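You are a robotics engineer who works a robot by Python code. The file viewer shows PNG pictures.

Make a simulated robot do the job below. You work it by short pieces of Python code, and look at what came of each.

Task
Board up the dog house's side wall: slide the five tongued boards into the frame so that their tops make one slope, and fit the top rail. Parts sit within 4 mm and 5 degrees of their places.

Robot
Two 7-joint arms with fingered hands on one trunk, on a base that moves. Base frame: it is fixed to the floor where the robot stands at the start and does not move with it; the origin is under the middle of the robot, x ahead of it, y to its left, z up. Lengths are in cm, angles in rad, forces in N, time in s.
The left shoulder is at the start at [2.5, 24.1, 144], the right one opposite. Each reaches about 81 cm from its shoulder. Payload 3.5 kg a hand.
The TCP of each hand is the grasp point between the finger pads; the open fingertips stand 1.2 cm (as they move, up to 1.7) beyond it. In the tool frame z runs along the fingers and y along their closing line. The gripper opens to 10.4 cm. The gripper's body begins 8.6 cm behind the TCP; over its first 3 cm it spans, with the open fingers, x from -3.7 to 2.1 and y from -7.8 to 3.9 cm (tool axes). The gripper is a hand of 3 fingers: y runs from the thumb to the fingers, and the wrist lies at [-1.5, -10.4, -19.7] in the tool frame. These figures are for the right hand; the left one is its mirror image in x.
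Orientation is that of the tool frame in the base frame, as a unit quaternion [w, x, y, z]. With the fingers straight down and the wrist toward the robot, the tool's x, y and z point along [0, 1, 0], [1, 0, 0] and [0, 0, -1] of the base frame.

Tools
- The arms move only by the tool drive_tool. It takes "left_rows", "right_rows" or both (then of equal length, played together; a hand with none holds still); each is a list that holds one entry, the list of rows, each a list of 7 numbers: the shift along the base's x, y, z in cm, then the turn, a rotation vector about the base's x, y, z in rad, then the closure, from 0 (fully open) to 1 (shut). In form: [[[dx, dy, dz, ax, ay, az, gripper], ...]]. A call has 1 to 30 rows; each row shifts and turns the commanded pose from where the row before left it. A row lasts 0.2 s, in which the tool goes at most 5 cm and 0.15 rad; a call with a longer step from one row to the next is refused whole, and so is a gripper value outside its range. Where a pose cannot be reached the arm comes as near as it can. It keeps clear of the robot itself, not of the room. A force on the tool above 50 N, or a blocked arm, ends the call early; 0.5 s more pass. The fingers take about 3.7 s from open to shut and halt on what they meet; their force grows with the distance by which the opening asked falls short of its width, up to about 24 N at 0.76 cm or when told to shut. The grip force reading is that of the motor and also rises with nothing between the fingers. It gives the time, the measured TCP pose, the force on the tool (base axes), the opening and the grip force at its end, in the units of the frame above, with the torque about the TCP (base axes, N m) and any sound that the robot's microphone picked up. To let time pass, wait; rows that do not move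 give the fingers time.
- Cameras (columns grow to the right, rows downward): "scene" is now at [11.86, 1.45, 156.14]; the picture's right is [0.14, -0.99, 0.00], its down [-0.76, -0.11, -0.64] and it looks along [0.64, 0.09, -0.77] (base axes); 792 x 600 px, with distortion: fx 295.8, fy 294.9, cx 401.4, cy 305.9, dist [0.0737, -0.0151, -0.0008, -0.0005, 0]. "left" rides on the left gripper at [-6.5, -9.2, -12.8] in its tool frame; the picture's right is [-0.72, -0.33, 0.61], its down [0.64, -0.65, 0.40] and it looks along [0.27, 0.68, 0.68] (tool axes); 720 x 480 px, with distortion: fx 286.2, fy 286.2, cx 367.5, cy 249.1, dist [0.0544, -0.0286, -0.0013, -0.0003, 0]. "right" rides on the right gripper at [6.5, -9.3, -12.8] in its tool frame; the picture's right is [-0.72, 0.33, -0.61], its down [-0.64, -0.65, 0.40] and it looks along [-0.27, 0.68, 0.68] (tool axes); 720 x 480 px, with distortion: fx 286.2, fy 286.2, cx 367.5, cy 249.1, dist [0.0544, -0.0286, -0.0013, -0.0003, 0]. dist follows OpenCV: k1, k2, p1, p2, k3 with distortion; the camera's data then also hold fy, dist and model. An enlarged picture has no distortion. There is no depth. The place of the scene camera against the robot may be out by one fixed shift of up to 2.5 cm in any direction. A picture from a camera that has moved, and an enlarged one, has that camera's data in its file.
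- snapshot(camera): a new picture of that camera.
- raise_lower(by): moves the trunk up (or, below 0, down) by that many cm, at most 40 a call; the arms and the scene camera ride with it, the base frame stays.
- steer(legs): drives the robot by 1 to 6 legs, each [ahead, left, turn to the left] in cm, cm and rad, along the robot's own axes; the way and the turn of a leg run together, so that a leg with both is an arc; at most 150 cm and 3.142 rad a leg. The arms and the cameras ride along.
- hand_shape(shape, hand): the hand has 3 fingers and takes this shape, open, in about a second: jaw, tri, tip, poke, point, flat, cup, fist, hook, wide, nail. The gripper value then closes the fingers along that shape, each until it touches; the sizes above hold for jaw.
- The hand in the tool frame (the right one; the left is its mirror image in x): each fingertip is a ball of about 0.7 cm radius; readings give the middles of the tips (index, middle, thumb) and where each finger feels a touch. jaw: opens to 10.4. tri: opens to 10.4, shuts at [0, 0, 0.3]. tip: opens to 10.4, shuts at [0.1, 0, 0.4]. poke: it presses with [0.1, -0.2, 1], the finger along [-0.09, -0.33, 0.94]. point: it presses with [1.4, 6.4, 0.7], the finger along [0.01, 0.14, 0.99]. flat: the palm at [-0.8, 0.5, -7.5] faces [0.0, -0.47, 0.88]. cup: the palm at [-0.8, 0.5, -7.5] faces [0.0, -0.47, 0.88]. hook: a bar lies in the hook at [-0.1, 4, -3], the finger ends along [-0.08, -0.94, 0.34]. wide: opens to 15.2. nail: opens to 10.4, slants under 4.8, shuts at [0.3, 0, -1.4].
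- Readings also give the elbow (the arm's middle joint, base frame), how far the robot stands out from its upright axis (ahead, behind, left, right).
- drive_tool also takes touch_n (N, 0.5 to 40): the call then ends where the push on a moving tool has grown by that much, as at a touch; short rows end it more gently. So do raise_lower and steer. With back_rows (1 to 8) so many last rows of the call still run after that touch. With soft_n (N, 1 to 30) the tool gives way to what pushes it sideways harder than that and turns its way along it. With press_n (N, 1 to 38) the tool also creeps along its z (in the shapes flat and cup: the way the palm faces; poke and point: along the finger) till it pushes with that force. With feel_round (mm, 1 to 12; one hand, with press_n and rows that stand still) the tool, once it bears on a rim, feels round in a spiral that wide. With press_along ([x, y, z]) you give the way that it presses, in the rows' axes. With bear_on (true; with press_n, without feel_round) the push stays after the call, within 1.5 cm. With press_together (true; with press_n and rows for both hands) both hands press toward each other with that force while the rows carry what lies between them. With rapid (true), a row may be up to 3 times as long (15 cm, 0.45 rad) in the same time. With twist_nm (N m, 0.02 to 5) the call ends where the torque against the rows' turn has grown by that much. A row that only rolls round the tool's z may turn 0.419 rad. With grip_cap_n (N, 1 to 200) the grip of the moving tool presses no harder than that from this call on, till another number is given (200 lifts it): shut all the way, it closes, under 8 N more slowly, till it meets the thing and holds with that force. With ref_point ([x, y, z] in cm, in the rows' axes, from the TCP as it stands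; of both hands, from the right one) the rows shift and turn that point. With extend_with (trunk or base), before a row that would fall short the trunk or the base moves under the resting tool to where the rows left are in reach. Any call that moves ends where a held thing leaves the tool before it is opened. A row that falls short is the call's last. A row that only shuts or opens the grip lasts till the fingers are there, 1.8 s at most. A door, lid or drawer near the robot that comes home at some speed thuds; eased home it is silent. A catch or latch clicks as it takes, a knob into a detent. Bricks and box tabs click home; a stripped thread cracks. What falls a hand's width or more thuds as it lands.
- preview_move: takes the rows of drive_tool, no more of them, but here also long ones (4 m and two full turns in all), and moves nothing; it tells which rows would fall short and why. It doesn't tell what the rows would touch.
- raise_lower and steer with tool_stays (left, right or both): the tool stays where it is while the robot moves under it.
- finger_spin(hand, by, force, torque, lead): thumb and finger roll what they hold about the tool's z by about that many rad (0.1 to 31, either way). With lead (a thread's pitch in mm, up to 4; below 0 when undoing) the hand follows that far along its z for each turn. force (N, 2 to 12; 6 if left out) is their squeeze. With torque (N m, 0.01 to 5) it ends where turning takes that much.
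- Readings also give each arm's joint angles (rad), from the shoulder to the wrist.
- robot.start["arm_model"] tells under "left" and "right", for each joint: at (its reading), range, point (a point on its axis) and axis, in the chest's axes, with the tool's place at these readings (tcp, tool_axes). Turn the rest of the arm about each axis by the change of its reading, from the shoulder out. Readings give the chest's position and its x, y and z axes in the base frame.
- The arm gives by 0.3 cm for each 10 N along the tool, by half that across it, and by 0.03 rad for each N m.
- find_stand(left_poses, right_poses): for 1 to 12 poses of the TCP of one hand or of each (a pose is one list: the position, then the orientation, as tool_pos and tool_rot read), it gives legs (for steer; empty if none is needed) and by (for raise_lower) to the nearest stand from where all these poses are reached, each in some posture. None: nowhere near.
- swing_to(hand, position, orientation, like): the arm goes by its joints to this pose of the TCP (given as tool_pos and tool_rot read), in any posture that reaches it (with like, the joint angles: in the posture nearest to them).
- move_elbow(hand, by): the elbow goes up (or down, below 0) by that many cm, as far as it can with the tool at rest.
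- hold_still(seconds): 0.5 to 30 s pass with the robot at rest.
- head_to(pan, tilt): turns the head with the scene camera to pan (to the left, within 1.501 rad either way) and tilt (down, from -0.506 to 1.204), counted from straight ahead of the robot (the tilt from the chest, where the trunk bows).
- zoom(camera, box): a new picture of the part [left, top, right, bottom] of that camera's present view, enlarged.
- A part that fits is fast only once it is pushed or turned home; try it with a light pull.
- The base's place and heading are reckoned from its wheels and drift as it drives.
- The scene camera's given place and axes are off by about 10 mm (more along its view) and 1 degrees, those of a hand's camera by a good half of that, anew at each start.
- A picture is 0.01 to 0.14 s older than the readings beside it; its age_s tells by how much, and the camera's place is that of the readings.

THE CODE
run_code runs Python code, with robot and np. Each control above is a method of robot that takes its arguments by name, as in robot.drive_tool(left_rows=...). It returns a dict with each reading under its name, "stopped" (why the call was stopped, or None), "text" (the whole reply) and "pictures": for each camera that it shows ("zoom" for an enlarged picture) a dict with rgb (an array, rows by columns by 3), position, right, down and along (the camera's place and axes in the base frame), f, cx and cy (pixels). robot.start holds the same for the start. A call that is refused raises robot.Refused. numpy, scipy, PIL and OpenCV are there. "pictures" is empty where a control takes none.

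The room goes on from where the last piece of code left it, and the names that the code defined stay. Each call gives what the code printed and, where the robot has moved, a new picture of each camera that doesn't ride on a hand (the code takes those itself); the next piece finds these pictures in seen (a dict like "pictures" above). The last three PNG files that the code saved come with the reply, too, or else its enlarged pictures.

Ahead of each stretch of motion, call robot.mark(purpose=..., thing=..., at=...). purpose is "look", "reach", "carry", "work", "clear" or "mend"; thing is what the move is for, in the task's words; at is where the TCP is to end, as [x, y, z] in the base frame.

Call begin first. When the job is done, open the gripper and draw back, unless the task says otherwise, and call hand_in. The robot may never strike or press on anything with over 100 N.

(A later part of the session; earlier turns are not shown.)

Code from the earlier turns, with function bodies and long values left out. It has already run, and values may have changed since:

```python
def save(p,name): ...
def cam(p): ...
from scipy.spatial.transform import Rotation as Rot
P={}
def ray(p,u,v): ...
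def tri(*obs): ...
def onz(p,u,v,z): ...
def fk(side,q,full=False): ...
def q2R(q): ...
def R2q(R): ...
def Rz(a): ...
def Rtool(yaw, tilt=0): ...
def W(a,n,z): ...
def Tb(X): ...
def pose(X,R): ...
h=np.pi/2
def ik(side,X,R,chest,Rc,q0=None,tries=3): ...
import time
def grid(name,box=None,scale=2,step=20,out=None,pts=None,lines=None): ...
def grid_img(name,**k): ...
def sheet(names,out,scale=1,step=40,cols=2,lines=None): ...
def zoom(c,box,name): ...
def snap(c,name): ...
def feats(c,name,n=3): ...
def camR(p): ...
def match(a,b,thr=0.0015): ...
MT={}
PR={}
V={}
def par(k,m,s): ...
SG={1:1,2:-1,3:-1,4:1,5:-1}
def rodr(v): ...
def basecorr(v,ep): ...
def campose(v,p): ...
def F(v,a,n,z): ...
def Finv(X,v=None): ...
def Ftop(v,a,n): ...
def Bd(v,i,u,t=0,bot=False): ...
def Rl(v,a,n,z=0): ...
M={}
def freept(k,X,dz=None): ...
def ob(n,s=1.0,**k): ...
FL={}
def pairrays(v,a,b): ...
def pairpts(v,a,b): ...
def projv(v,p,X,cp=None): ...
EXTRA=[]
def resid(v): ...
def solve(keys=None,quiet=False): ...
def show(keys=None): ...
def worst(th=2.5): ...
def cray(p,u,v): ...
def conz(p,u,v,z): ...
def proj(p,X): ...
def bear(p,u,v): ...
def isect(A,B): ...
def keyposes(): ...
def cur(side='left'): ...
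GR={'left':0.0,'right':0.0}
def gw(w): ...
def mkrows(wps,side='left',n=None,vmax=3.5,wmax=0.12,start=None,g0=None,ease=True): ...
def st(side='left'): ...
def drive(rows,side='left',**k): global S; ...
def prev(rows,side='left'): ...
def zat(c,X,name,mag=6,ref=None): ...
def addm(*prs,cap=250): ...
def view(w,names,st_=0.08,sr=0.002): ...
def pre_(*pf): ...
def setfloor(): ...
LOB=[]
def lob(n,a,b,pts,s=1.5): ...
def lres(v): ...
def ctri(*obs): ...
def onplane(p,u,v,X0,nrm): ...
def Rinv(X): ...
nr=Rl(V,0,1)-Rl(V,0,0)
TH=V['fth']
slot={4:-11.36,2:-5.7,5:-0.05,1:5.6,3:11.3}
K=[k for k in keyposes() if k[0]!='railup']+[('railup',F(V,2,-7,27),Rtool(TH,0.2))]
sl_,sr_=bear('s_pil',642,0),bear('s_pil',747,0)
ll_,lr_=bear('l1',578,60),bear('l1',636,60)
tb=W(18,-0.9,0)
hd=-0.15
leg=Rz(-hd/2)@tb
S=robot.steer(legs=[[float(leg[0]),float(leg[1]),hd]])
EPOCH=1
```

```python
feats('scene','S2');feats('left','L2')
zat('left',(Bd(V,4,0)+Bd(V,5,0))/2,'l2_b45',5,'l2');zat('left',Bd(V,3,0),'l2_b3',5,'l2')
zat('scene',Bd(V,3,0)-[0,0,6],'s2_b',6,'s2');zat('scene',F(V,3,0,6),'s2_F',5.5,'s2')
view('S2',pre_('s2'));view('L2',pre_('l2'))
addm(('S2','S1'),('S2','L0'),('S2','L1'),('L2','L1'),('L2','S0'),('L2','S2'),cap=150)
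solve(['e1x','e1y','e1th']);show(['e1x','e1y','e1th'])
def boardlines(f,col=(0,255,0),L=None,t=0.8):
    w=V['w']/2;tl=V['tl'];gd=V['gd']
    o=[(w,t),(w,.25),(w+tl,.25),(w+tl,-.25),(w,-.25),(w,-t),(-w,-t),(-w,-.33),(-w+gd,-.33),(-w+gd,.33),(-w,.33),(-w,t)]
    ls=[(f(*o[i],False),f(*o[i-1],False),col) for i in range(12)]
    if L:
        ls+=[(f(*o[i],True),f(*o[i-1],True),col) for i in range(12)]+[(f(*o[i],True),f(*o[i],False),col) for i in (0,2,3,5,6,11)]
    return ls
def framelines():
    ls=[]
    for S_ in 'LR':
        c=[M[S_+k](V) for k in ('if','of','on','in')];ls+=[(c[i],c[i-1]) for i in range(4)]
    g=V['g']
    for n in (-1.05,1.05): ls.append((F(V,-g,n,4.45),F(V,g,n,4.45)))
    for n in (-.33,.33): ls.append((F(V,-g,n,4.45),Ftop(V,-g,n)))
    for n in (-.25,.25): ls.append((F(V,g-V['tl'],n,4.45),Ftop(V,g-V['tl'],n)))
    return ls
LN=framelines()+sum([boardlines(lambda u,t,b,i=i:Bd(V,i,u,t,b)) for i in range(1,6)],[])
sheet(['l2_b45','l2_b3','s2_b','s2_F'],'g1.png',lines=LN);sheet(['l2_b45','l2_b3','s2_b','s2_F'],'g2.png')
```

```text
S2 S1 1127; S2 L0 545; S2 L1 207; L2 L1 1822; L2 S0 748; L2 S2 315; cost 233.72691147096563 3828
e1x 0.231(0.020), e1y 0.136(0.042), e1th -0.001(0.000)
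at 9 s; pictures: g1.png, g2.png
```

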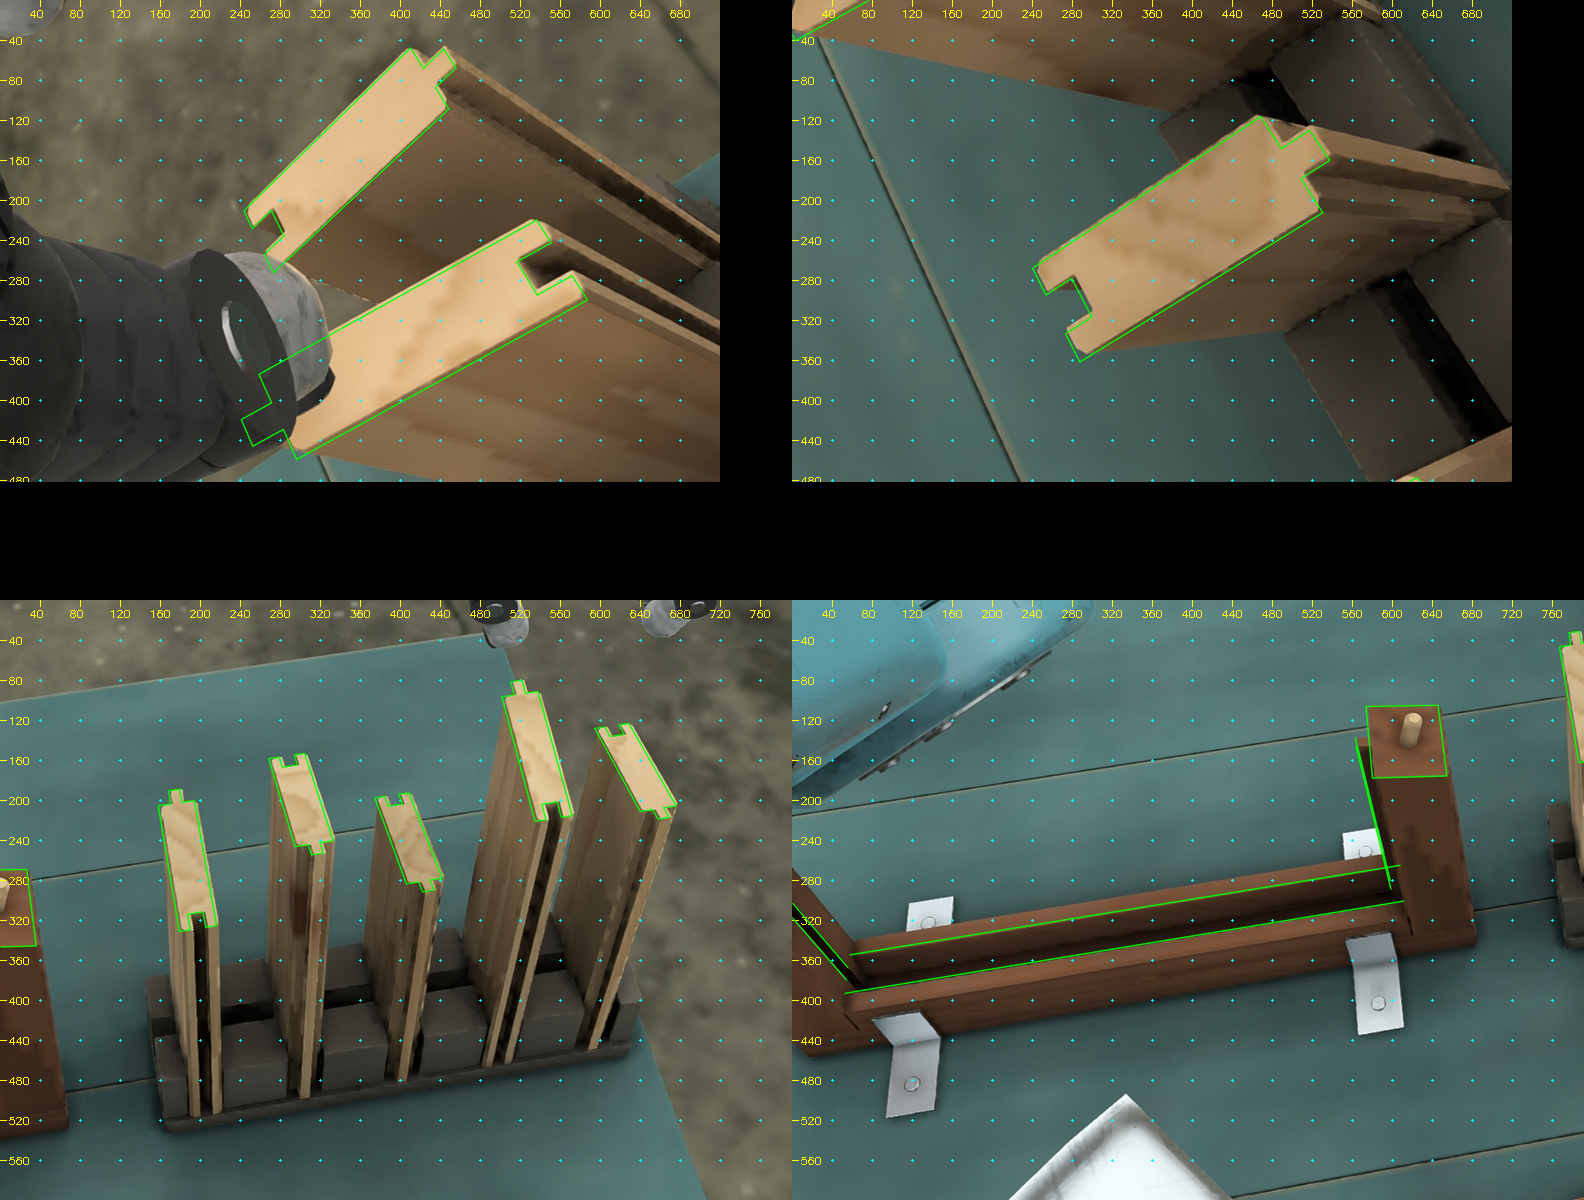

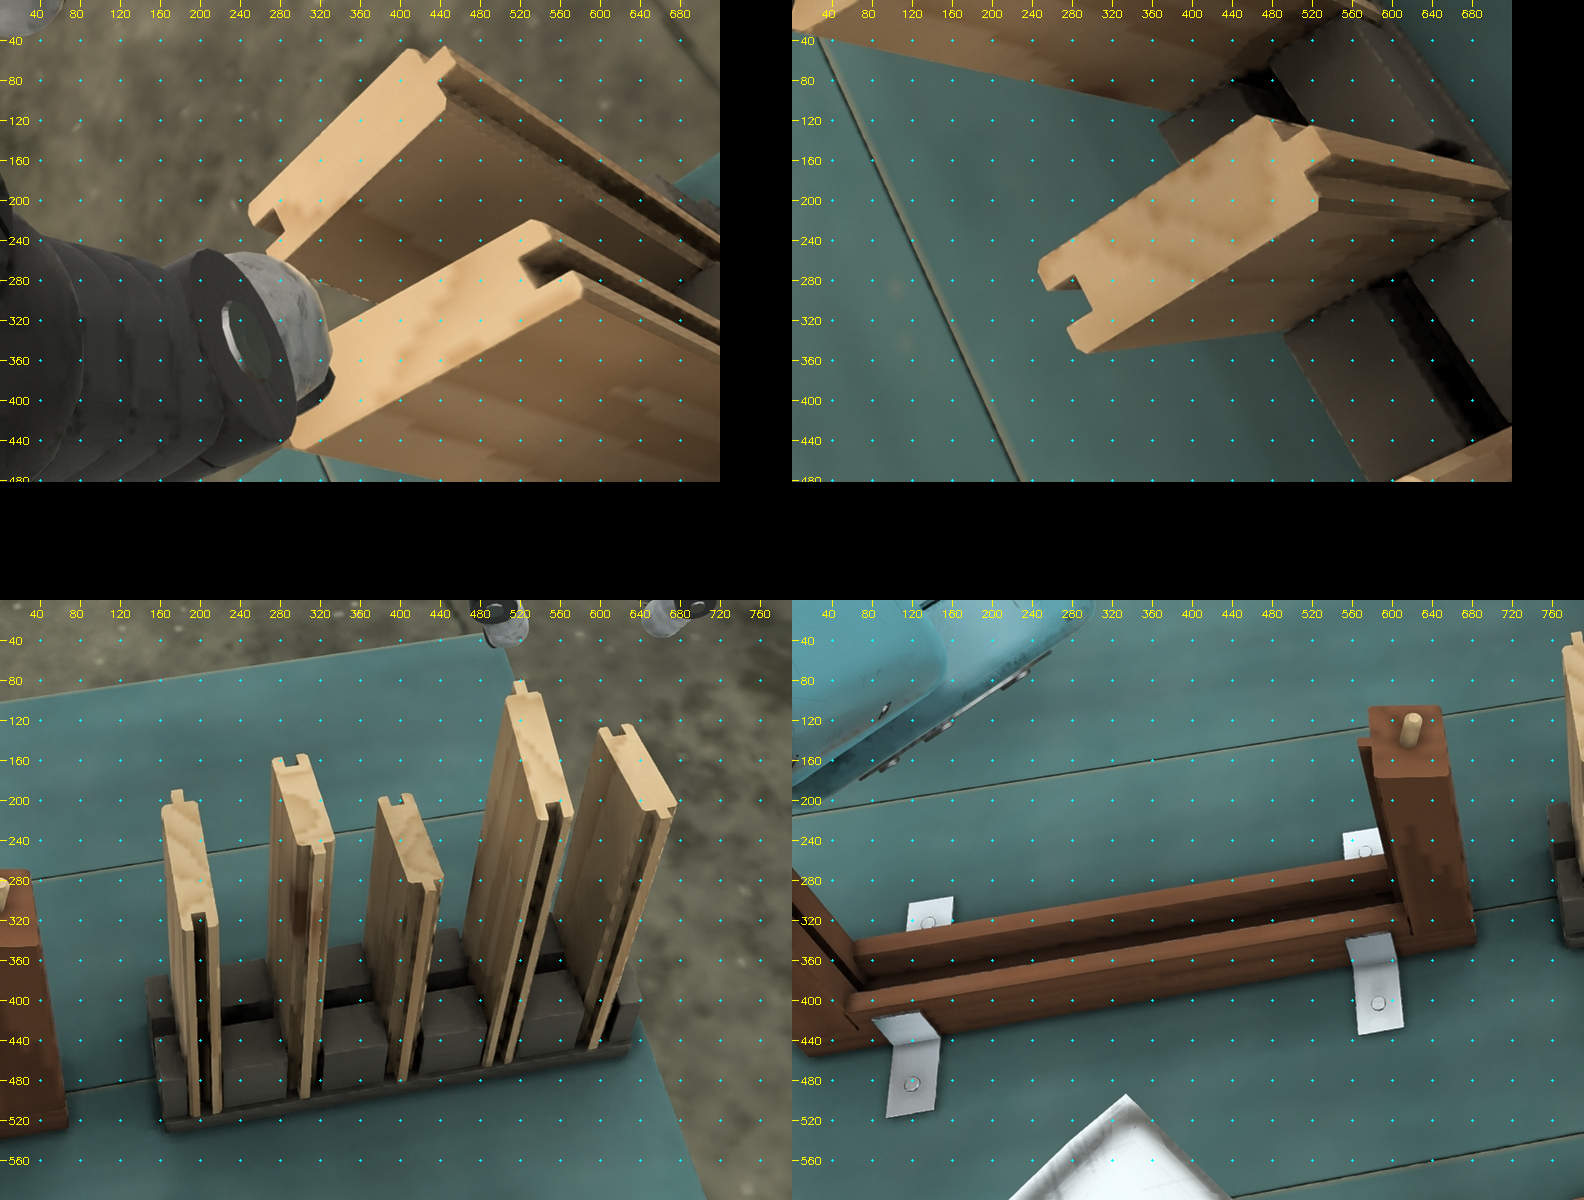

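```python
ob('l2_b45',2,T5=(451,55),G5=(281,219),G4=(526,274))
ob('l2_b3',2,T3=(530,140),G3=(291,293))
ob('s2_b',1.2,T1=(177,190),G1=(198,313),T2=(319,253),G2=(291,166),T3=(430,290),G3=(398,205.5),T4=(519,82),G4=(552,203),T5=(666,218),G5=(618.5,135),Tb2=(305,498),Tb3=(402,480),Tb5=(593,448),Gb4=(498,465),Gb1=(206,515))
ob('s2_F',1.3,Rif=(575,106),Rof=(648,105),Ron=(657,176),Rin=(582,178),Rt=(565.5,142),Rd=(622,118),Rbase=(684,342),k1=(612,427),k2=(567,435),k4=(550.5,233),k5=(143,509),k6=(94,517),k7=(162,296),k8=(117.5,303))
setfloor();t0=time.time();solve();print(time.time()-t0);show([k for k in PR if k[0] not in 'kSLR']);worst()
def toB(X):
    B,t=basecorr(V,EPOCH);return B.T@(np.array(X)-t)
def toW(X):
    B,t=basecorr(V,EPOCH);return B@np.array(X)+t
def yawF(): return V['fth']-V['e%dth'%EPOCH]
X,R=cur();tips=[toW(X+R@np.array(t)) for t in S['left_fingertips']]
zat('scene',toW(X),'s2_h',6,'s2');zat('left',toW(X),'l2_h',3,'l2')
grid('s2_h',[250,180,550,400],3,out='g1.png',pts=proj('s2_h',tips));grid('l2_h',scale=1.5,step=40,out='g2.png',pts=proj('l2_h',tips))
def lrows(wps,side='left'):
    X,R=cur(side);rows=[]
    for X2,R2 in wps:
        rows.append([float(a) for a in np.r_[X2-X,Rot.from_matrix(R2@R.T).as_rotvec(),GR[side]]]);X,R=X2,R2
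    return rows
for i in (4,2,5,1,3):
    B=toB(Bd(V,i,0)-[0,0,2.2]);Rr=Rtool(yawF()-h);Rf=Rtool(yawF() if SG[i]>0 else yawF()-2*h);Sx=toB(Ftop(V,slot[i],0)-[0,0,2.2])
    print(i,end=' ');prev(lrows([(B,Rr),(B+[0,0,7],Rr),(B+W(-1,-8,7),Rr),(Sx+W(3,-7,6),Rf),(Sx+[0,0,6],Rf),(Sx,Rf),(Sx+[0,0,20],Rf)]))
```

```text
cost 191.00351821206894 4609
8.149885892868042
scene_t0 -0.680(0.124), scene_r0 0.006(0.001), scene_t1 -0.510(0.204), scene_r1 -0.006(0.002), scene_t2 -0.466(0.279), scene_r2 0.001(0.003), left_t0 -0.526(0.195), left_r0 -0.008(0.002), left_t1 -0.309(0.110), left_r1 -0.001(0.002), left_t2 0.136(0.201), left_r2 -0.018(0.002), right_t0 -0.175(0.166), right_r0 0.001(0.002), right_t1 0.430(0.133), right_r1 -0.011(0.002), right_t2 0.806(0.213), right_r2 0.001(0.002), zf 0.024(0.098), zt 72.312(0.185), sl 0.248(0.002), w 5.565(0.033), tl 0.607(0.019), gd 0.674(0.021), fx 40.368(0.155), fy 33.374(0.124), fth 0.726(0.003), g 14.206(0.034), pw 3.345(0.018), pd 3.921(0.026), H 22.135(0.065), dh 1.878(0.033), zr 73.456(0.184), rx 31.458(0.115), ry 13.891(0.103), rth 0.790(0.003), rz 74.543(0.191), rL 19.002(0.044), rw 3.961(0.027), rh 16.517(0.040), b1x 56.362(0.120), b1y 14.934(0.108), b1z 91.942(0.208), b1th -0.000(0.004), b2x 60.122(0.118), b2y 11.588(0.109), b2z 94.787(0.212), b2th 0.001(0.004), b3x 63.460(0.118), b3y 7.865(0.113), b3z 90.508(0.206), b3th 0.002(0.004), b4x 66.335(0.114), b4y 3.709(0.115), b4z 96.183(0.212), b4th 0.001(0.004), b5x 70.095(0.117), b5y 0.386(0.122), b5z 93.370(0.208), b5th 0.002(0.005), tcx 91.285(0.187), tcy 14.880(0.184), daR 15.902(0.043), daL 16.144(0.051), e1x 0.186(0.083), e1y 0.261(0.100), e1th -0.001(0.002)
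4 7 rows: every row is in reach
left fingertips at the last pose, as now bent (base frame): [[35.0, 43.2, 114.8], [33.9, 44.4, 114.8], [30.5, 39.9, 114.9]]
2 7 rows: every row is in reach
left fingertips at the last pose, as now bent (base frame): [[33.8, 36.1, 113.4], [35.0, 34.8, 113.4], [38.4, 39.4, 113.5]]
5 7 rows: every row is in reach
left fingertips at the last pose, as now bent (base frame): [[37.6, 31.9, 112.0], [38.7, 30.6, 112.0], [42.2, 35.2, 112.1]]
1 7 rows: every row is in reach
left fingertips at the last pose, as now bent (base frame): [[46.3, 30.5, 110.6], [45.2, 31.8, 110.6], [41.8, 27.2, 110.7]]
3 7 rows: every row is in reach
left fingertips at the last pose, as now bent (base frame): [[45.1, 23.4, 109.2], [46.3, 22.1, 109.2], [49.7, 26.7, 109.3]]
at 9 s; pictures: scene, g1.png, g2.png
```

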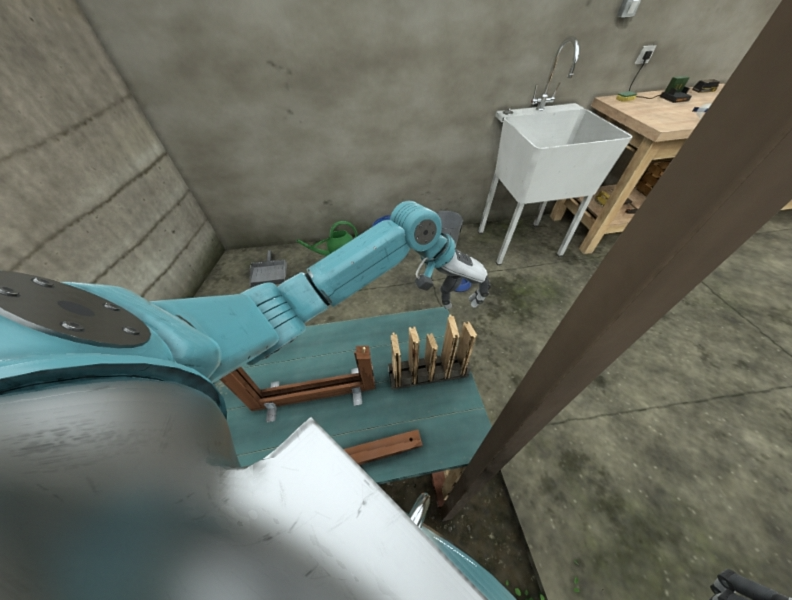

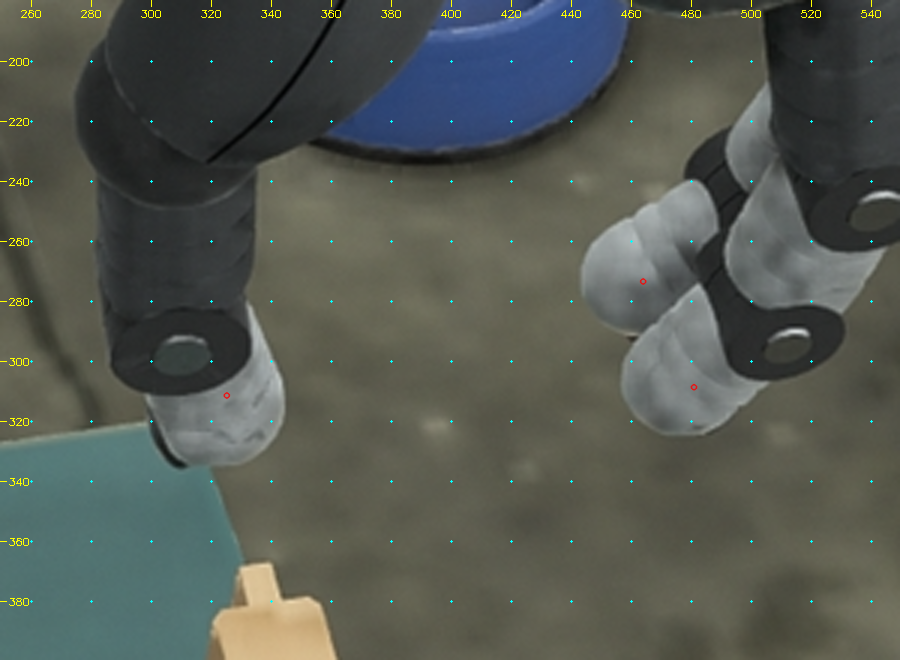

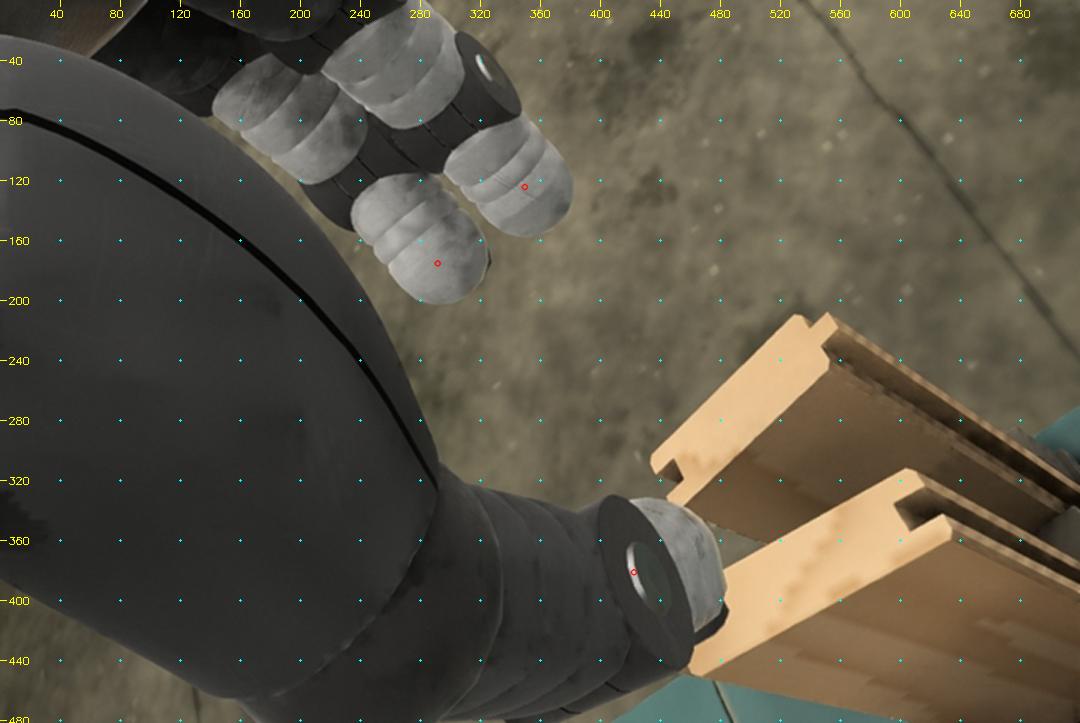

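```python
DEP=2.0
B=toB(Bd(V,4,0)-[0,0,DEP]);Rr=Rtool(yawF()-h)
robot.mark(purpose='reach',thing='the tallest board',at=[float(a) for a in B])
rows=mkrows([(B+[0,0,5],Rr,gw(2.9)),(B,Rr,gw(2.9))],vmax=2.0)
drive(rows)
snap('left','l3');zat('left',toW(cur()[0]),'l3_h',2.5,'l3');zat('scene',toW(cur()[0]),'s3_h',6)
LN=framelines()+sum([boardlines(lambda u,t,b,i=i:Bd(V,i,u,t,b)) for i in range(1,6)],[])
print(B);sheet(['l3_h','s3_h'],'g1.png',lines=LN)
```

```text
t 11.8 stop None | pos [66.3   3.64 94.32] F [39.449 -0.078 22.008] yaw -0.843 z [ 0.003 -0.001 -1.   ] | f [-0.4, 0.2, 0.1] tq [0.04, 0.01, 0.0] w 2.89 gf 0.0 q [0.478, 0.44, -0.4, 1.096, 0.981, -0.913, -0.742]
    left joints allow a turn about the tool's z of [0.524, -2.269]
[66.144  3.536 94.183]
at 12 s; pictures: scene, g1.png
```

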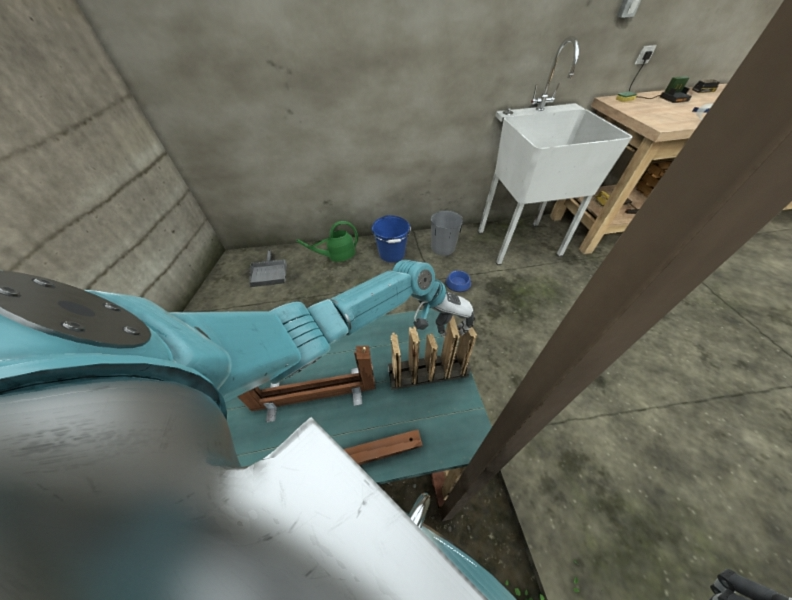

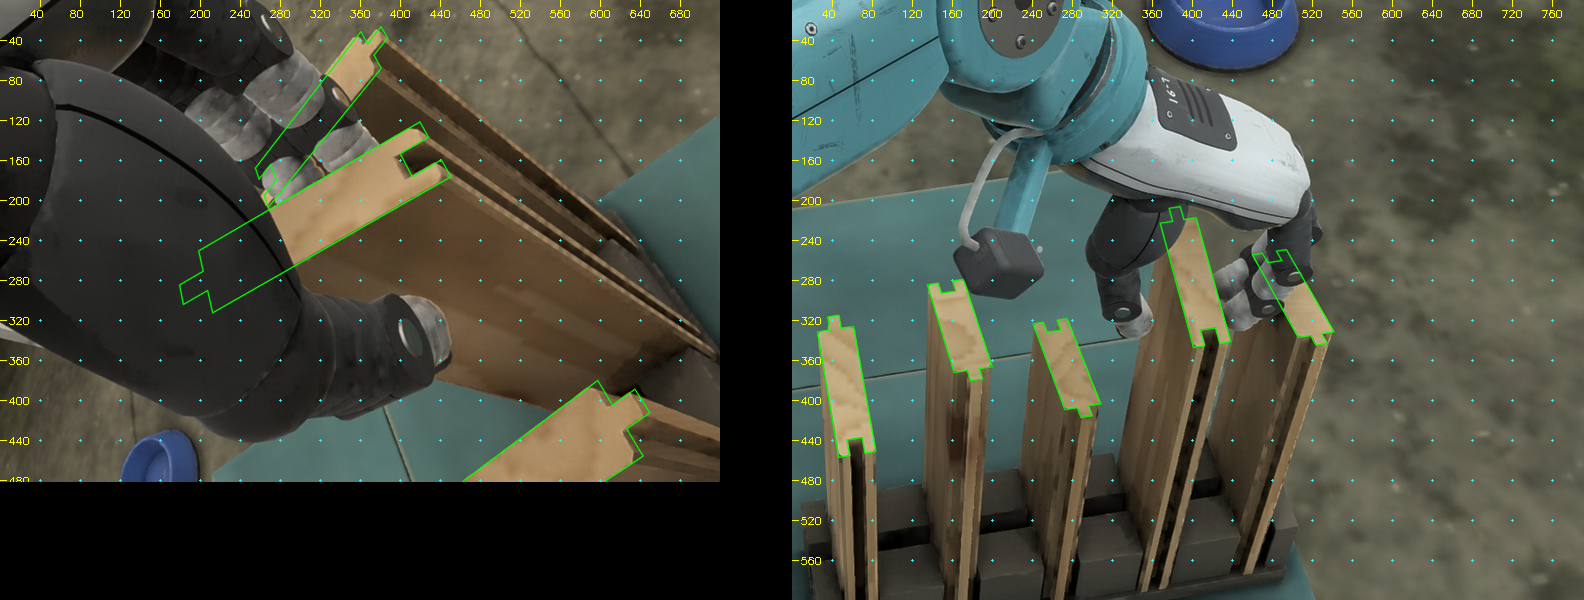

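```python
drive([[0,0,0,0,0,0,1.0]]);print(S['text'])
snap('left','l4');zat('left',toW(cur()[0])-[0,0,3],'l4_h',2.0,'l4');zat('scene',toW(cur()[0])-[0,0,3],'s4_h',6)
sheet(['l4_h','s4_h'],'g1.png',lines=boardlines(lambda u,t,b:Bd(V,4,u,t,b),L=1))
```

```text
t 13.3 stop None | pos [66.17  3.64 94.25] F [39.363 -0.175 21.938] yaw -0.843 z [ 0.003 -0.001 -1.   ] | f [-0.1, -0.9, 0.5] tq [-0.03, -0.01, -0.09] w 1.06 gf 24.2 q [0.476, 0.44, -0.4, 1.094, 0.983, -0.911, -0.744]
    left_mean force [-0.02, 0.04, 0.33]
    left_touch [[-0.44, 0.95, 0.44], [1.21, 0.88, 0.4], [0.02, -0.71, 0.25]]
    right_mean force [-0.1, 0.01, -0.02]
    left joints allow a turn about the tool's z of [0.524, -2.269]
time_s: 13.3
left_tool_pos: [66.17, 3.64, 94.25]
left_tool_rot: [0.001, 0.935, 0.356, 0.001]
left_wrist_force: [-0.1, -0.9, 0.5]
left_mean force: [-0.02, 0.04, 0.33]
left_ft_torque: [-0.03, -0.01, -0.09]
left_gripper_width: 1.06
left_grasp_force: 24.2
left_shape: jaw
left_fingertips: [[-0.52, 1.29, 0.41], [1.2, 1.27, 0.43], [0.01, -1.26, 0.32]]
left_touch: [[-0.44, 0.95, 0.44], [1.21, 0.88, 0.4], [0.02, -0.71, 0.25]]
left_joint angles: [0.476, 0.44, -0.4, 1.094, 0.983, -0.911, -0.744]
left_elbow: [33.76, 18.11, 120.24]
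right_tool_pos: [37.67, -45.8, 102.06]
right_tool_rot: [-0.001, 0.306, 0.952, -0.001]
right_wrist_force: [-0.1, 0.4, 0.7]
right_mean force: [-0.1, 0.01, -0.02]
right_ft_torque: [0.01, -0.02, 0.0]
right_gripper_width: 4.13
right_grasp_force: 0.1
right_shape: jaw
right_fingertips: [[0.62, 2.78, 0.38], [-1.06, 2.87, 0.38], [0.04, -2.82, 0.27]]
right_joint angles: [-0.154, 0.944, -0.232, 2.019, 1.251, -0.998, -0.742]
right_elbow: [6.16, -62.6, 125.36]
left joints allow a turn about the tool's z of: [0.524, -2.269]
trunk travel left (down, up): [-53.4, 22.0]
robot x, y, heading: [11.11, -14.78, -0.152]
stands out: [57.0, 24.0, 42.8, 55.8]
chest position: [11.68, -14.54, 143.82]
chest axes: [[0.9883, -0.1518, -0.0149], [0.1518, 0.9884, 0.0], [0.0148, -0.0023, 0.9999]]
head pan, tilt: [0.7, 0.871]
at 13 s; pictures: scene, g1.png
```

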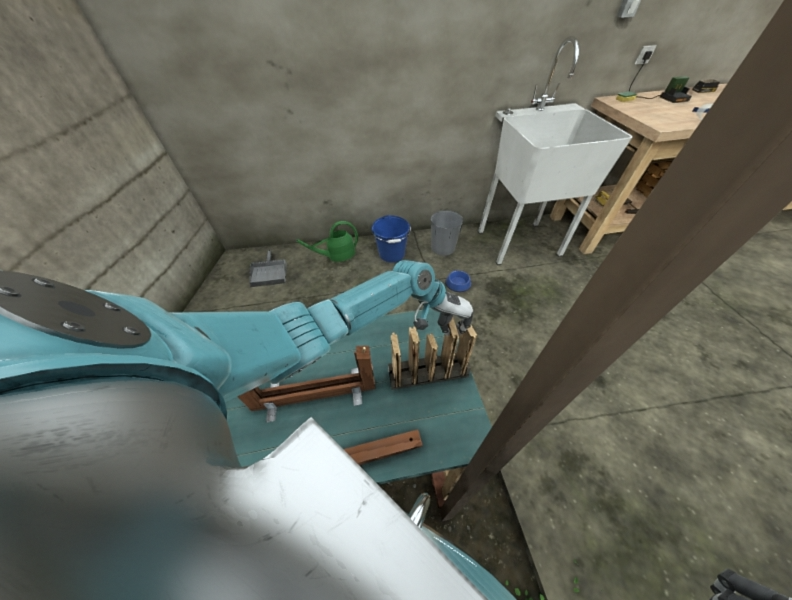

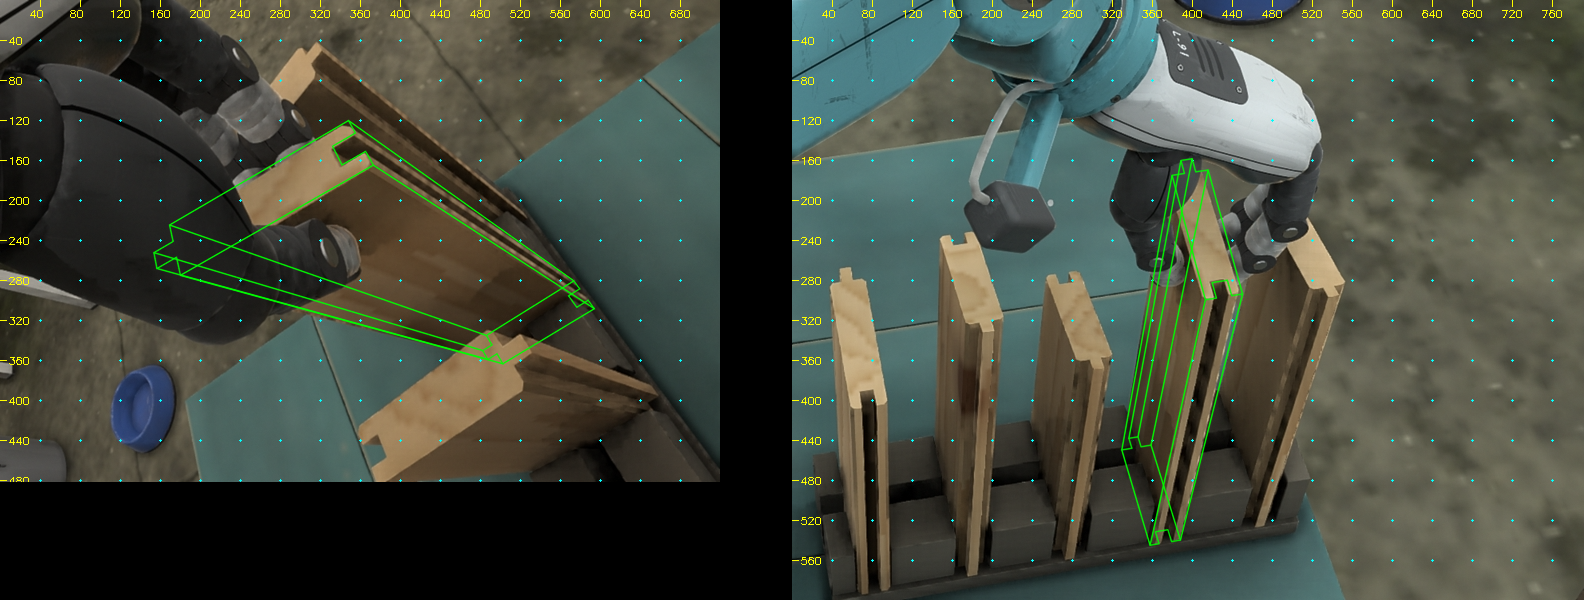

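```python
def FB(a,n,z): return toB(F(V,a,n,z))
def curF(): return Finv(toW(cur()[0]))
def RF(y=0,tilt=0): return Rtool(yawF()+y,tilt)
def st(side='left'):
    X,R=cur(side);Rf=np.array([W(1,0,0),W(0,1,0),W(0,0,1)])
    f=S.get(side+'_mean force',S[side+'_wrist_force'])
    print('t',S['time_s'],'stop',S['stopped'],'| F',Finv(toW(X)).round(2),'yaw %.3f'%(np.arctan2(R[1,1],R[0,1])-yawF()),'z',Rf@R[:,2],'| f(a,n,z)',(Rf@f).round(1),'tq',(Rf@S[side+'_ft_torque']).round(2),'w',S[side+'_gripper_width'],'gf',S[side+'_grasp_force'],'q',S[side+'_joint angles'])
    for k in S:
        if k not in robot.start and 'joints allow' not in k and 'mean force' not in k: print('   ',k,S[k])
def mark(p,t,X): robot.mark(purpose=p,thing=t,at=[round(float(a),1) for a in X])
LEN={i:V[f'b{i}z']-V['zr'] for i in range(1,6)};print(LEN)
c=curF();hang=c[2]-(V['zr']-V['zt']);print(hang)
wps=[(FB(c[0],c[1],c[2]+4.0),None,1),(FB(c[0],c[1]-0.6,c[2]+6.2),None,1),(FB(c[0]-0.3,-7.3,c[2]+6.8),RF(-h),1),(FB(c[0]-5,-9,c[2]+6.8),RF(-h+0.15),1),(FB(14,-7.5,c[2]+6.5),RF(-0.6),1),(FB(-3,-1,hang+7),RF(-0.05),1),(FB(slot[4]+1.8,0,hang+5.4),RF(0),1)]
rows=mkrows(wps);prev(rows)
def trace(rows):
    X,R=cur()
    for r_ in rows:
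        X=X+r_[:3];R=Rot.from_rotvec(r_[3:6]).as_matrix()@R;print(Finv(toW(X)).round(1),'%.2f'%(np.arctan2(R[1,1],R[0,1])-yawF()),end='; ')
    print()
trace(rows)
```

```text
{1: np.float64(18.485212834859738), 2: np.float64(21.33056965279954), 3: np.float64(17.05179034373859), 4: np.float64(22.72687695724683), 5: np.float64(19.913259357349034)}
20.793564446854973
24 rows: every row is in reach
left fingertips at the last pose, as now bent (base frame): [[35.1, 40.8, 98.1], [33.9, 42.0, 98.1], [32.9, 39.5, 98.3]]
[39.4 -0.2 23. ] -1.57; [39.4 -0.2 25. ] -1.57; [39.4 -0.7 28.1] -1.57; [39.6 -3.3 28.6] -1.57; [39.4 -6.8 28.7] -1.57; [37.1 -8.4 28.7] -1.52; [34.  -9.1 28.7] -1.41; [31.4 -9.4 28.7] -1.31; [28.9 -9.5 28.7] -1.21; [26.3 -9.5 28.7] -1.10; [23.7 -9.3 28.6] -0.99; [21.2 -9.  28.6] -0.88; [18.6 -8.5 28.5] -0.78; [16.  -8.  28.5] -0.68; [13.4 -7.3 28.4] -0.58; [10.6 -6.4 28.4] -0.47; [ 7.8 -5.3 28.3] -0.36; [ 4.9 -4.  28.2] -0.25; [ 2.  -2.8 28.1] -0.16; [-0.8 -1.7 27.9] -0.08; [-3.7 -0.8 27.7] -0.04; [-6.6 -0.3 27.1] -0.01; [-8.6 -0.1 26.5] -0.00; [-9.6  0.  26.2] 0.00;
at 13 s; pictures: scene
```

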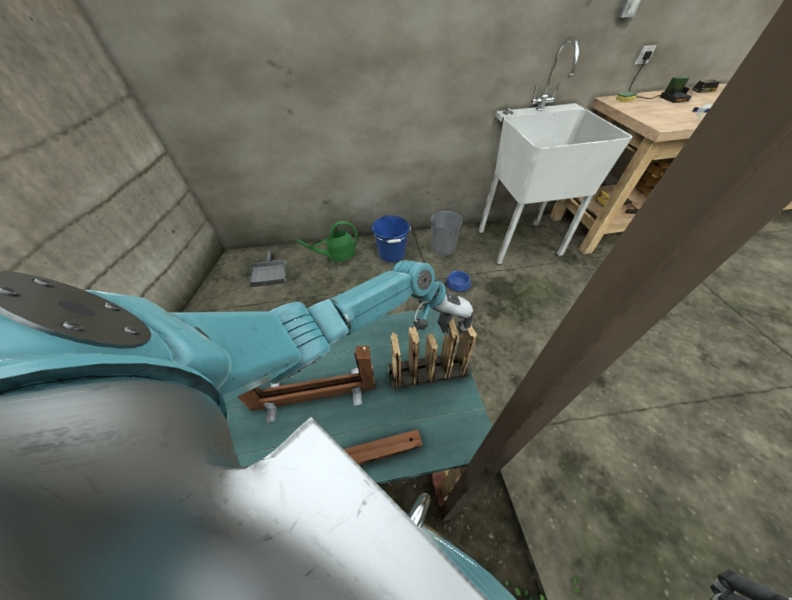

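```python
rows=mkrows(wps,n=28)
mark('carry','the tallest board',FB(slot[4],0,hang+2.1))
drive(rows)
def held0(i,dep=DEP):
    # board-in-tool: origin (top centre), columns u,t,up
    s=SG[i];Rb=np.array([[s,0,0],[0,-s,0],[0,0,-1.]]).T
    return np.array([0,0,-dep]),Rb
HB=held0(4,1.95);HI_=4
def heldpt(u,t,b,HBx=None,pose_=None):
    o,Rb=HBx or HB;X,R=pose_ or cur()
    return toW(X+R@(o+Rb@np.array([u,t,-LEN[HI_] if b else V['sl']*u])))
def look(k):
    snap('left',f'l{k}');X=toW(cur()[0])
    zat('left',heldpt(0,0,1),f'l{k}_bot',3.5,f'l{k}');zat('left',heldpt(0,0,0)-[0,0,2],f'l{k}_top',2.5,f'l{k}');zat('scene',heldpt(0,0,1)+[0,0,6],f's{k}_b',6)
    POSE[k]=cur()
POSE={}
look(5)
sheet(['l5','l5_top','l5_bot','s5_b'],'g1.png',lines=framelines()+boardlines(heldpt,(255,0,0),1));sheet(['l5','l5_top','l5_bot','s5_b'],'g2.png')
```

```text
t 19.3 stop None | F [-9.77 -0.04 26.32] yaw -0.001 z [-0.    -0.004 -1.   ] | f(a,n,z) [ 0.4 -0.4 -0.9] tq [ 0.02 -0.01  0.  ] w 1.07 gf 23.8 q [-0.862, 0.363, 0.74, 1.958, 0.445, -0.836, 0.552]
    left_touch [[-0.35, 0.95, 0.38], [1.01, 0.8, 0.33], [0.04, -0.75, 0.33]]
at 19 s; pictures: scene, g1.png, g2.png
```

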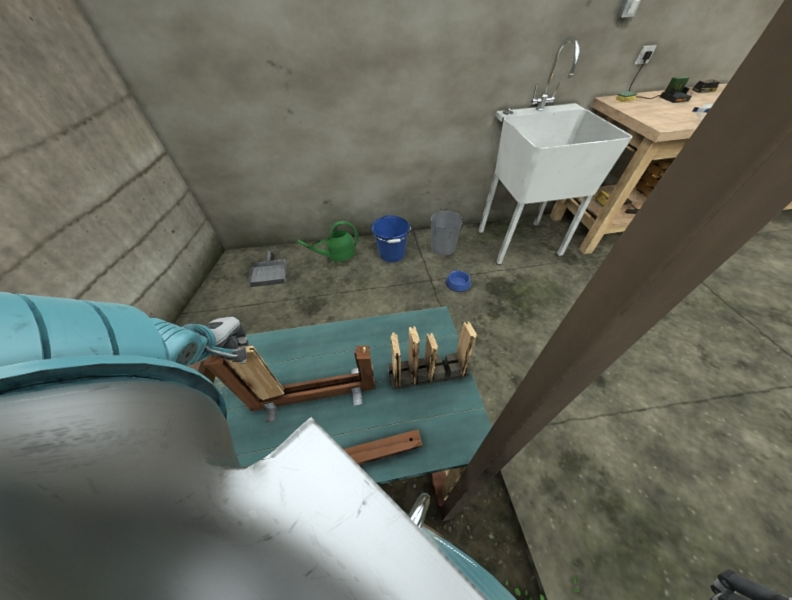

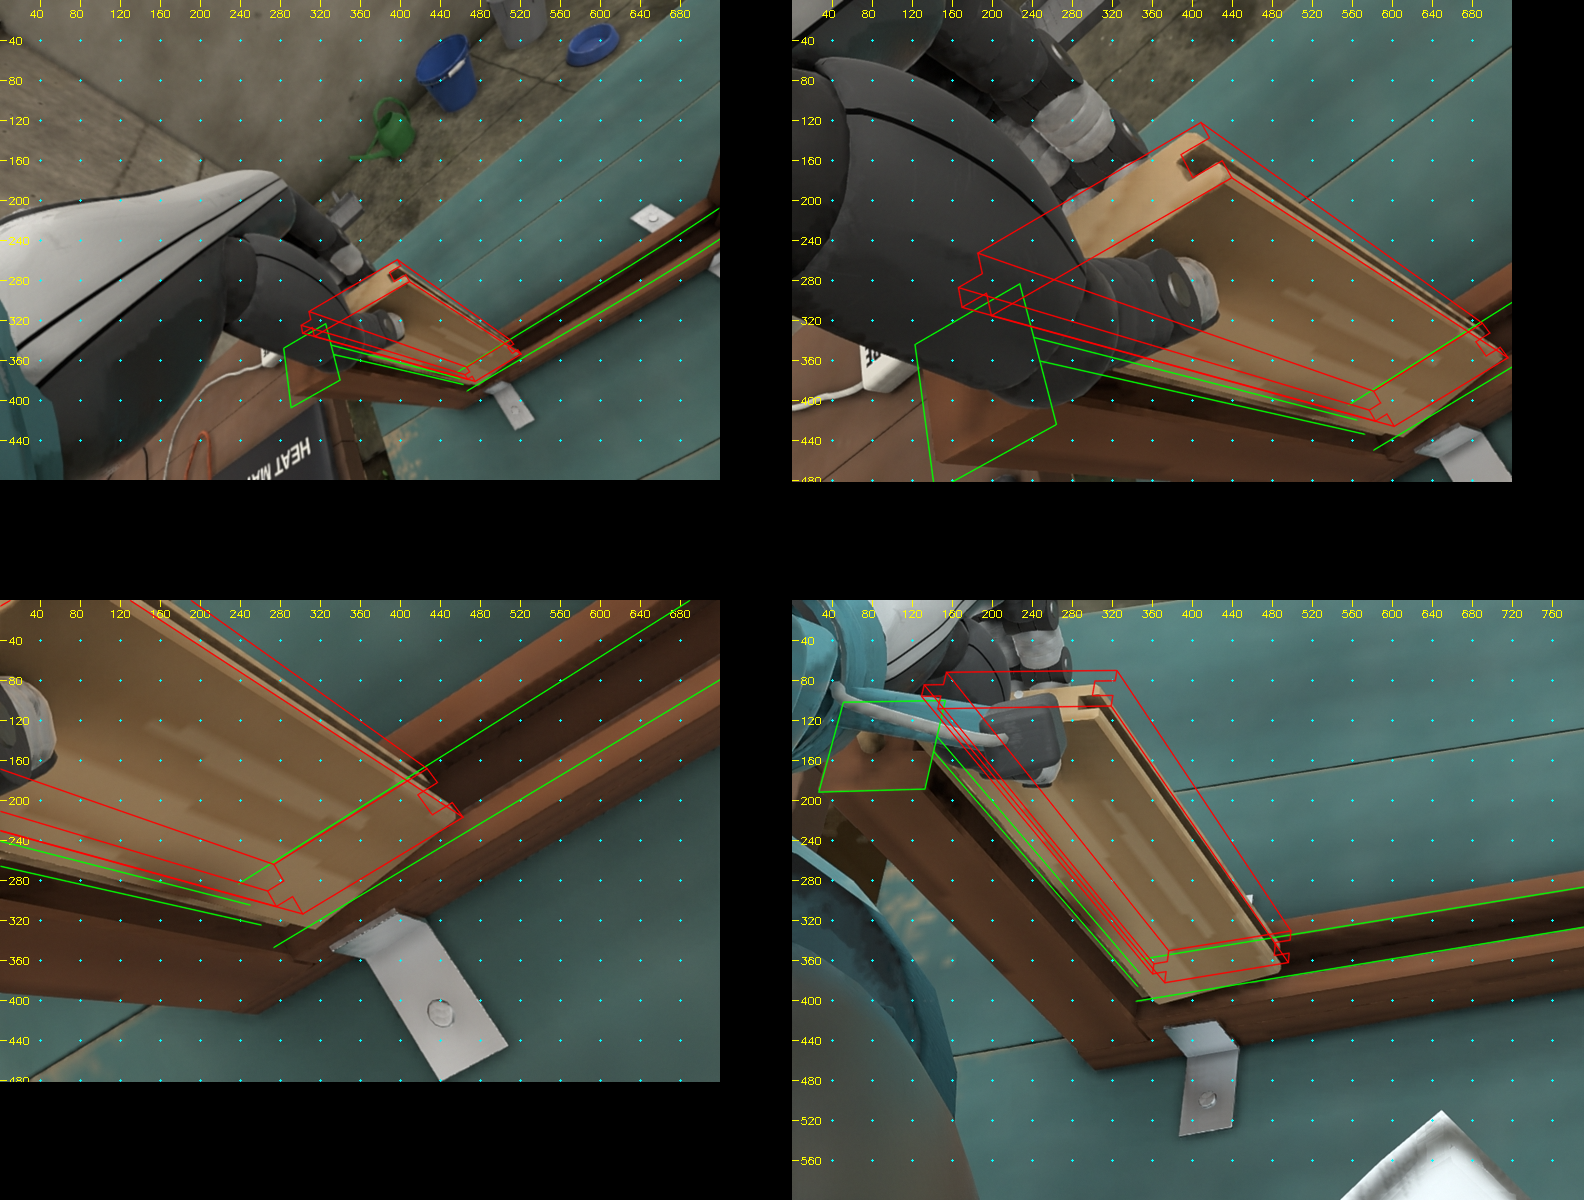

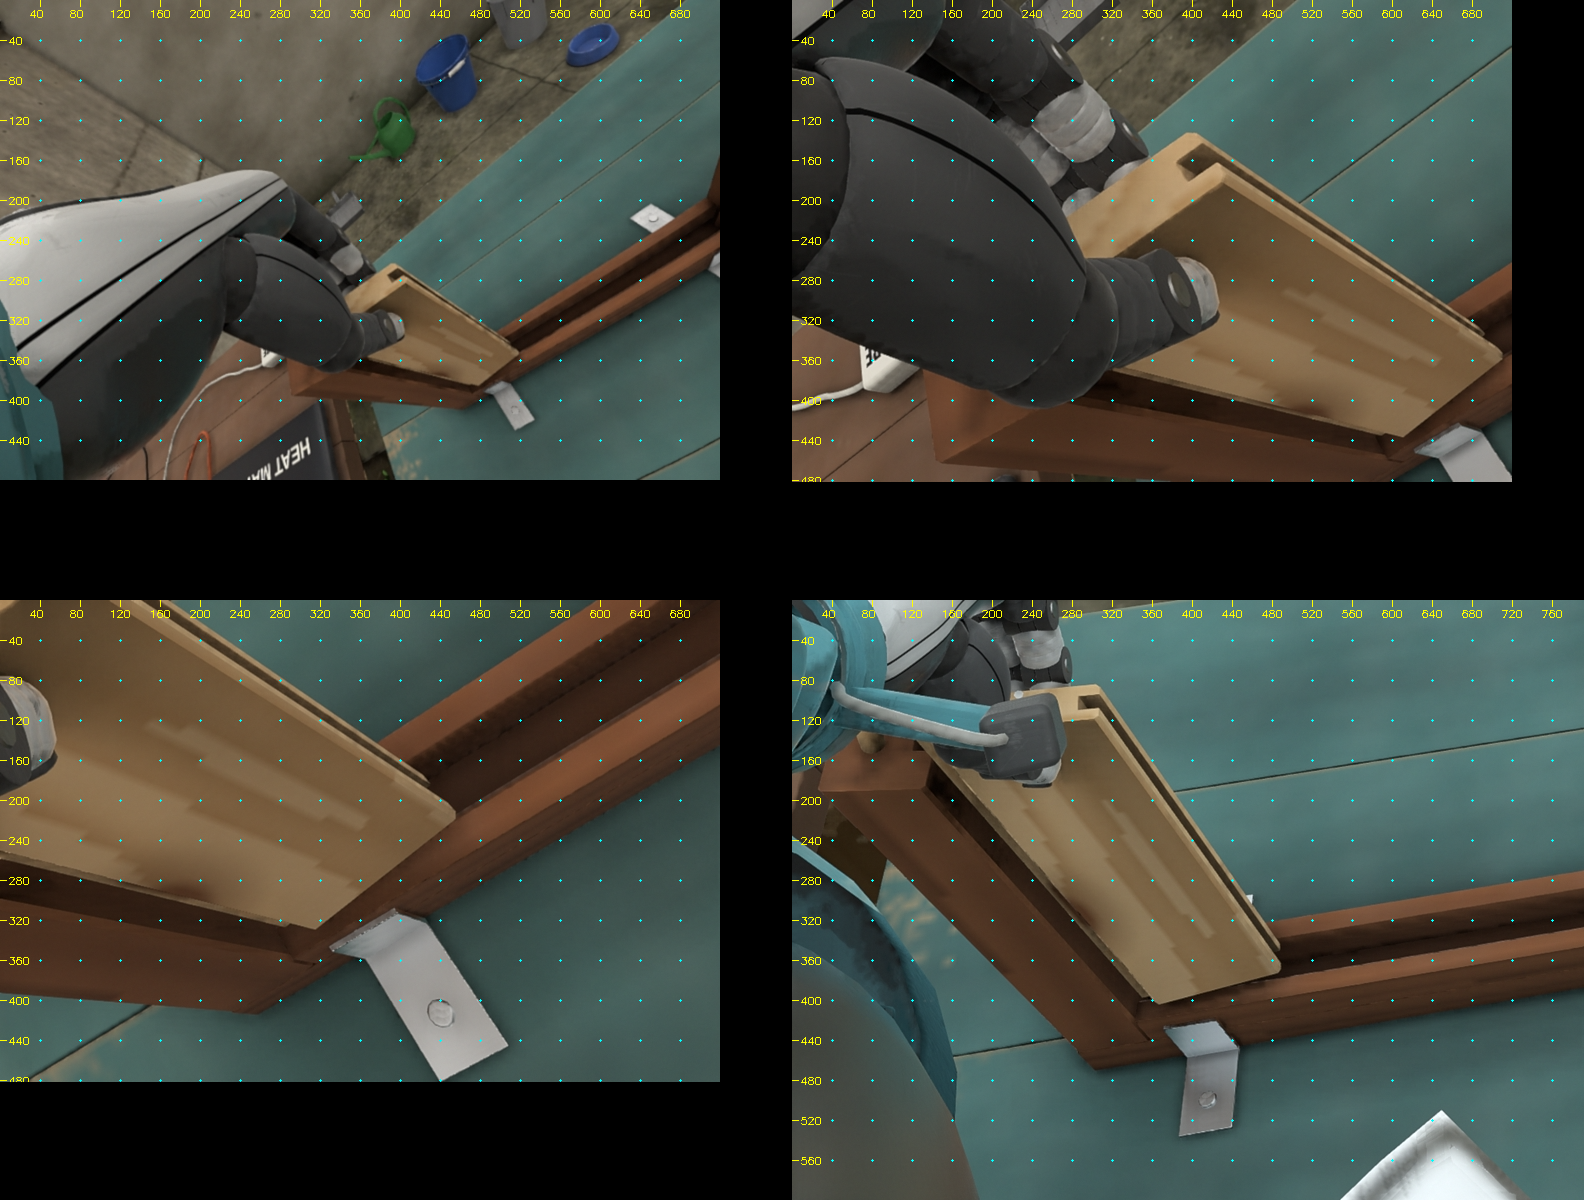

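```python
def toplocal(p,u,v,i):
    o=Bd(V,i,0);du=Bd(V,i,1)-o;dt=Bd(V,i,0,1)-o;X=onplane(p,u,v,o,np.cross(du,dt));d=X-o
    return np.array([d[:2]@du[:2],d@dt])
for uv in [(521,125),(539,155),(497,141),(513,172),(282,275),(301,311),(257,291),(275,329),(256,257),(466,115),(298,353),(525,210)]: print(toplocal('l2_b3',*uv,3),end=' ')
print()
feats('left','L5');feats('scene','S5')
zat('left',heldpt(0,0,1)-[0,0,2]+W(0,-2,0),'l5_a',5,'l5');zat('left',heldpt(-2,0,0),'l5_c',6,'l5');zat('left',F(V,11,2,0),'l5_d',6,'l5');zat('left',Ftop(V,-16,-2),'l5_e',5,'l5');zat('scene',F(V,13,0,10),'s5_R',6)
view('L5',pre_('l5'),0.4,0.006);view('S5',pre_('s5'))
for w_ in ('L0','L1','L2','R0','R1'):
    for i in range(3): PR[f'{w_}_t{i}']=(0,0.25);PR[f'{w_}_r{i}']=(0,0.004)
addm(('L5','S1'),('L5','S2'),('L5','R0'),('L5','S0'),('L5','S5'),('S5','S1'),('S5','L0'),cap=120)
sheet(['l5_a','l5_c','l5_d','l5_e'],'g1.png');grid('s5_b',[200,60,560,560],2.5,out='g2.png');grid('s5_R',[280,150,560,500],3,out='g3.png')
```

```text
[3.424 0.235] [ 3.394 -0.25 ] [2.904 0.23 ] [ 2.84  -0.256] [-2.113  0.304] [-2.109 -0.312] [-2.759  0.308] [-2.783 -0.332] [-2.437  0.764] [2.686 0.788] [-2.576 -0.816] [ 2.65  -0.781] 
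L5 S1 247; L5 S2 128; L5 R0 101; L5 S0 391; L5 S5 458; S5 S1 1367; S5 L0 692;
at 19 s; pictures: g1.png, g2.png, g3.png
```

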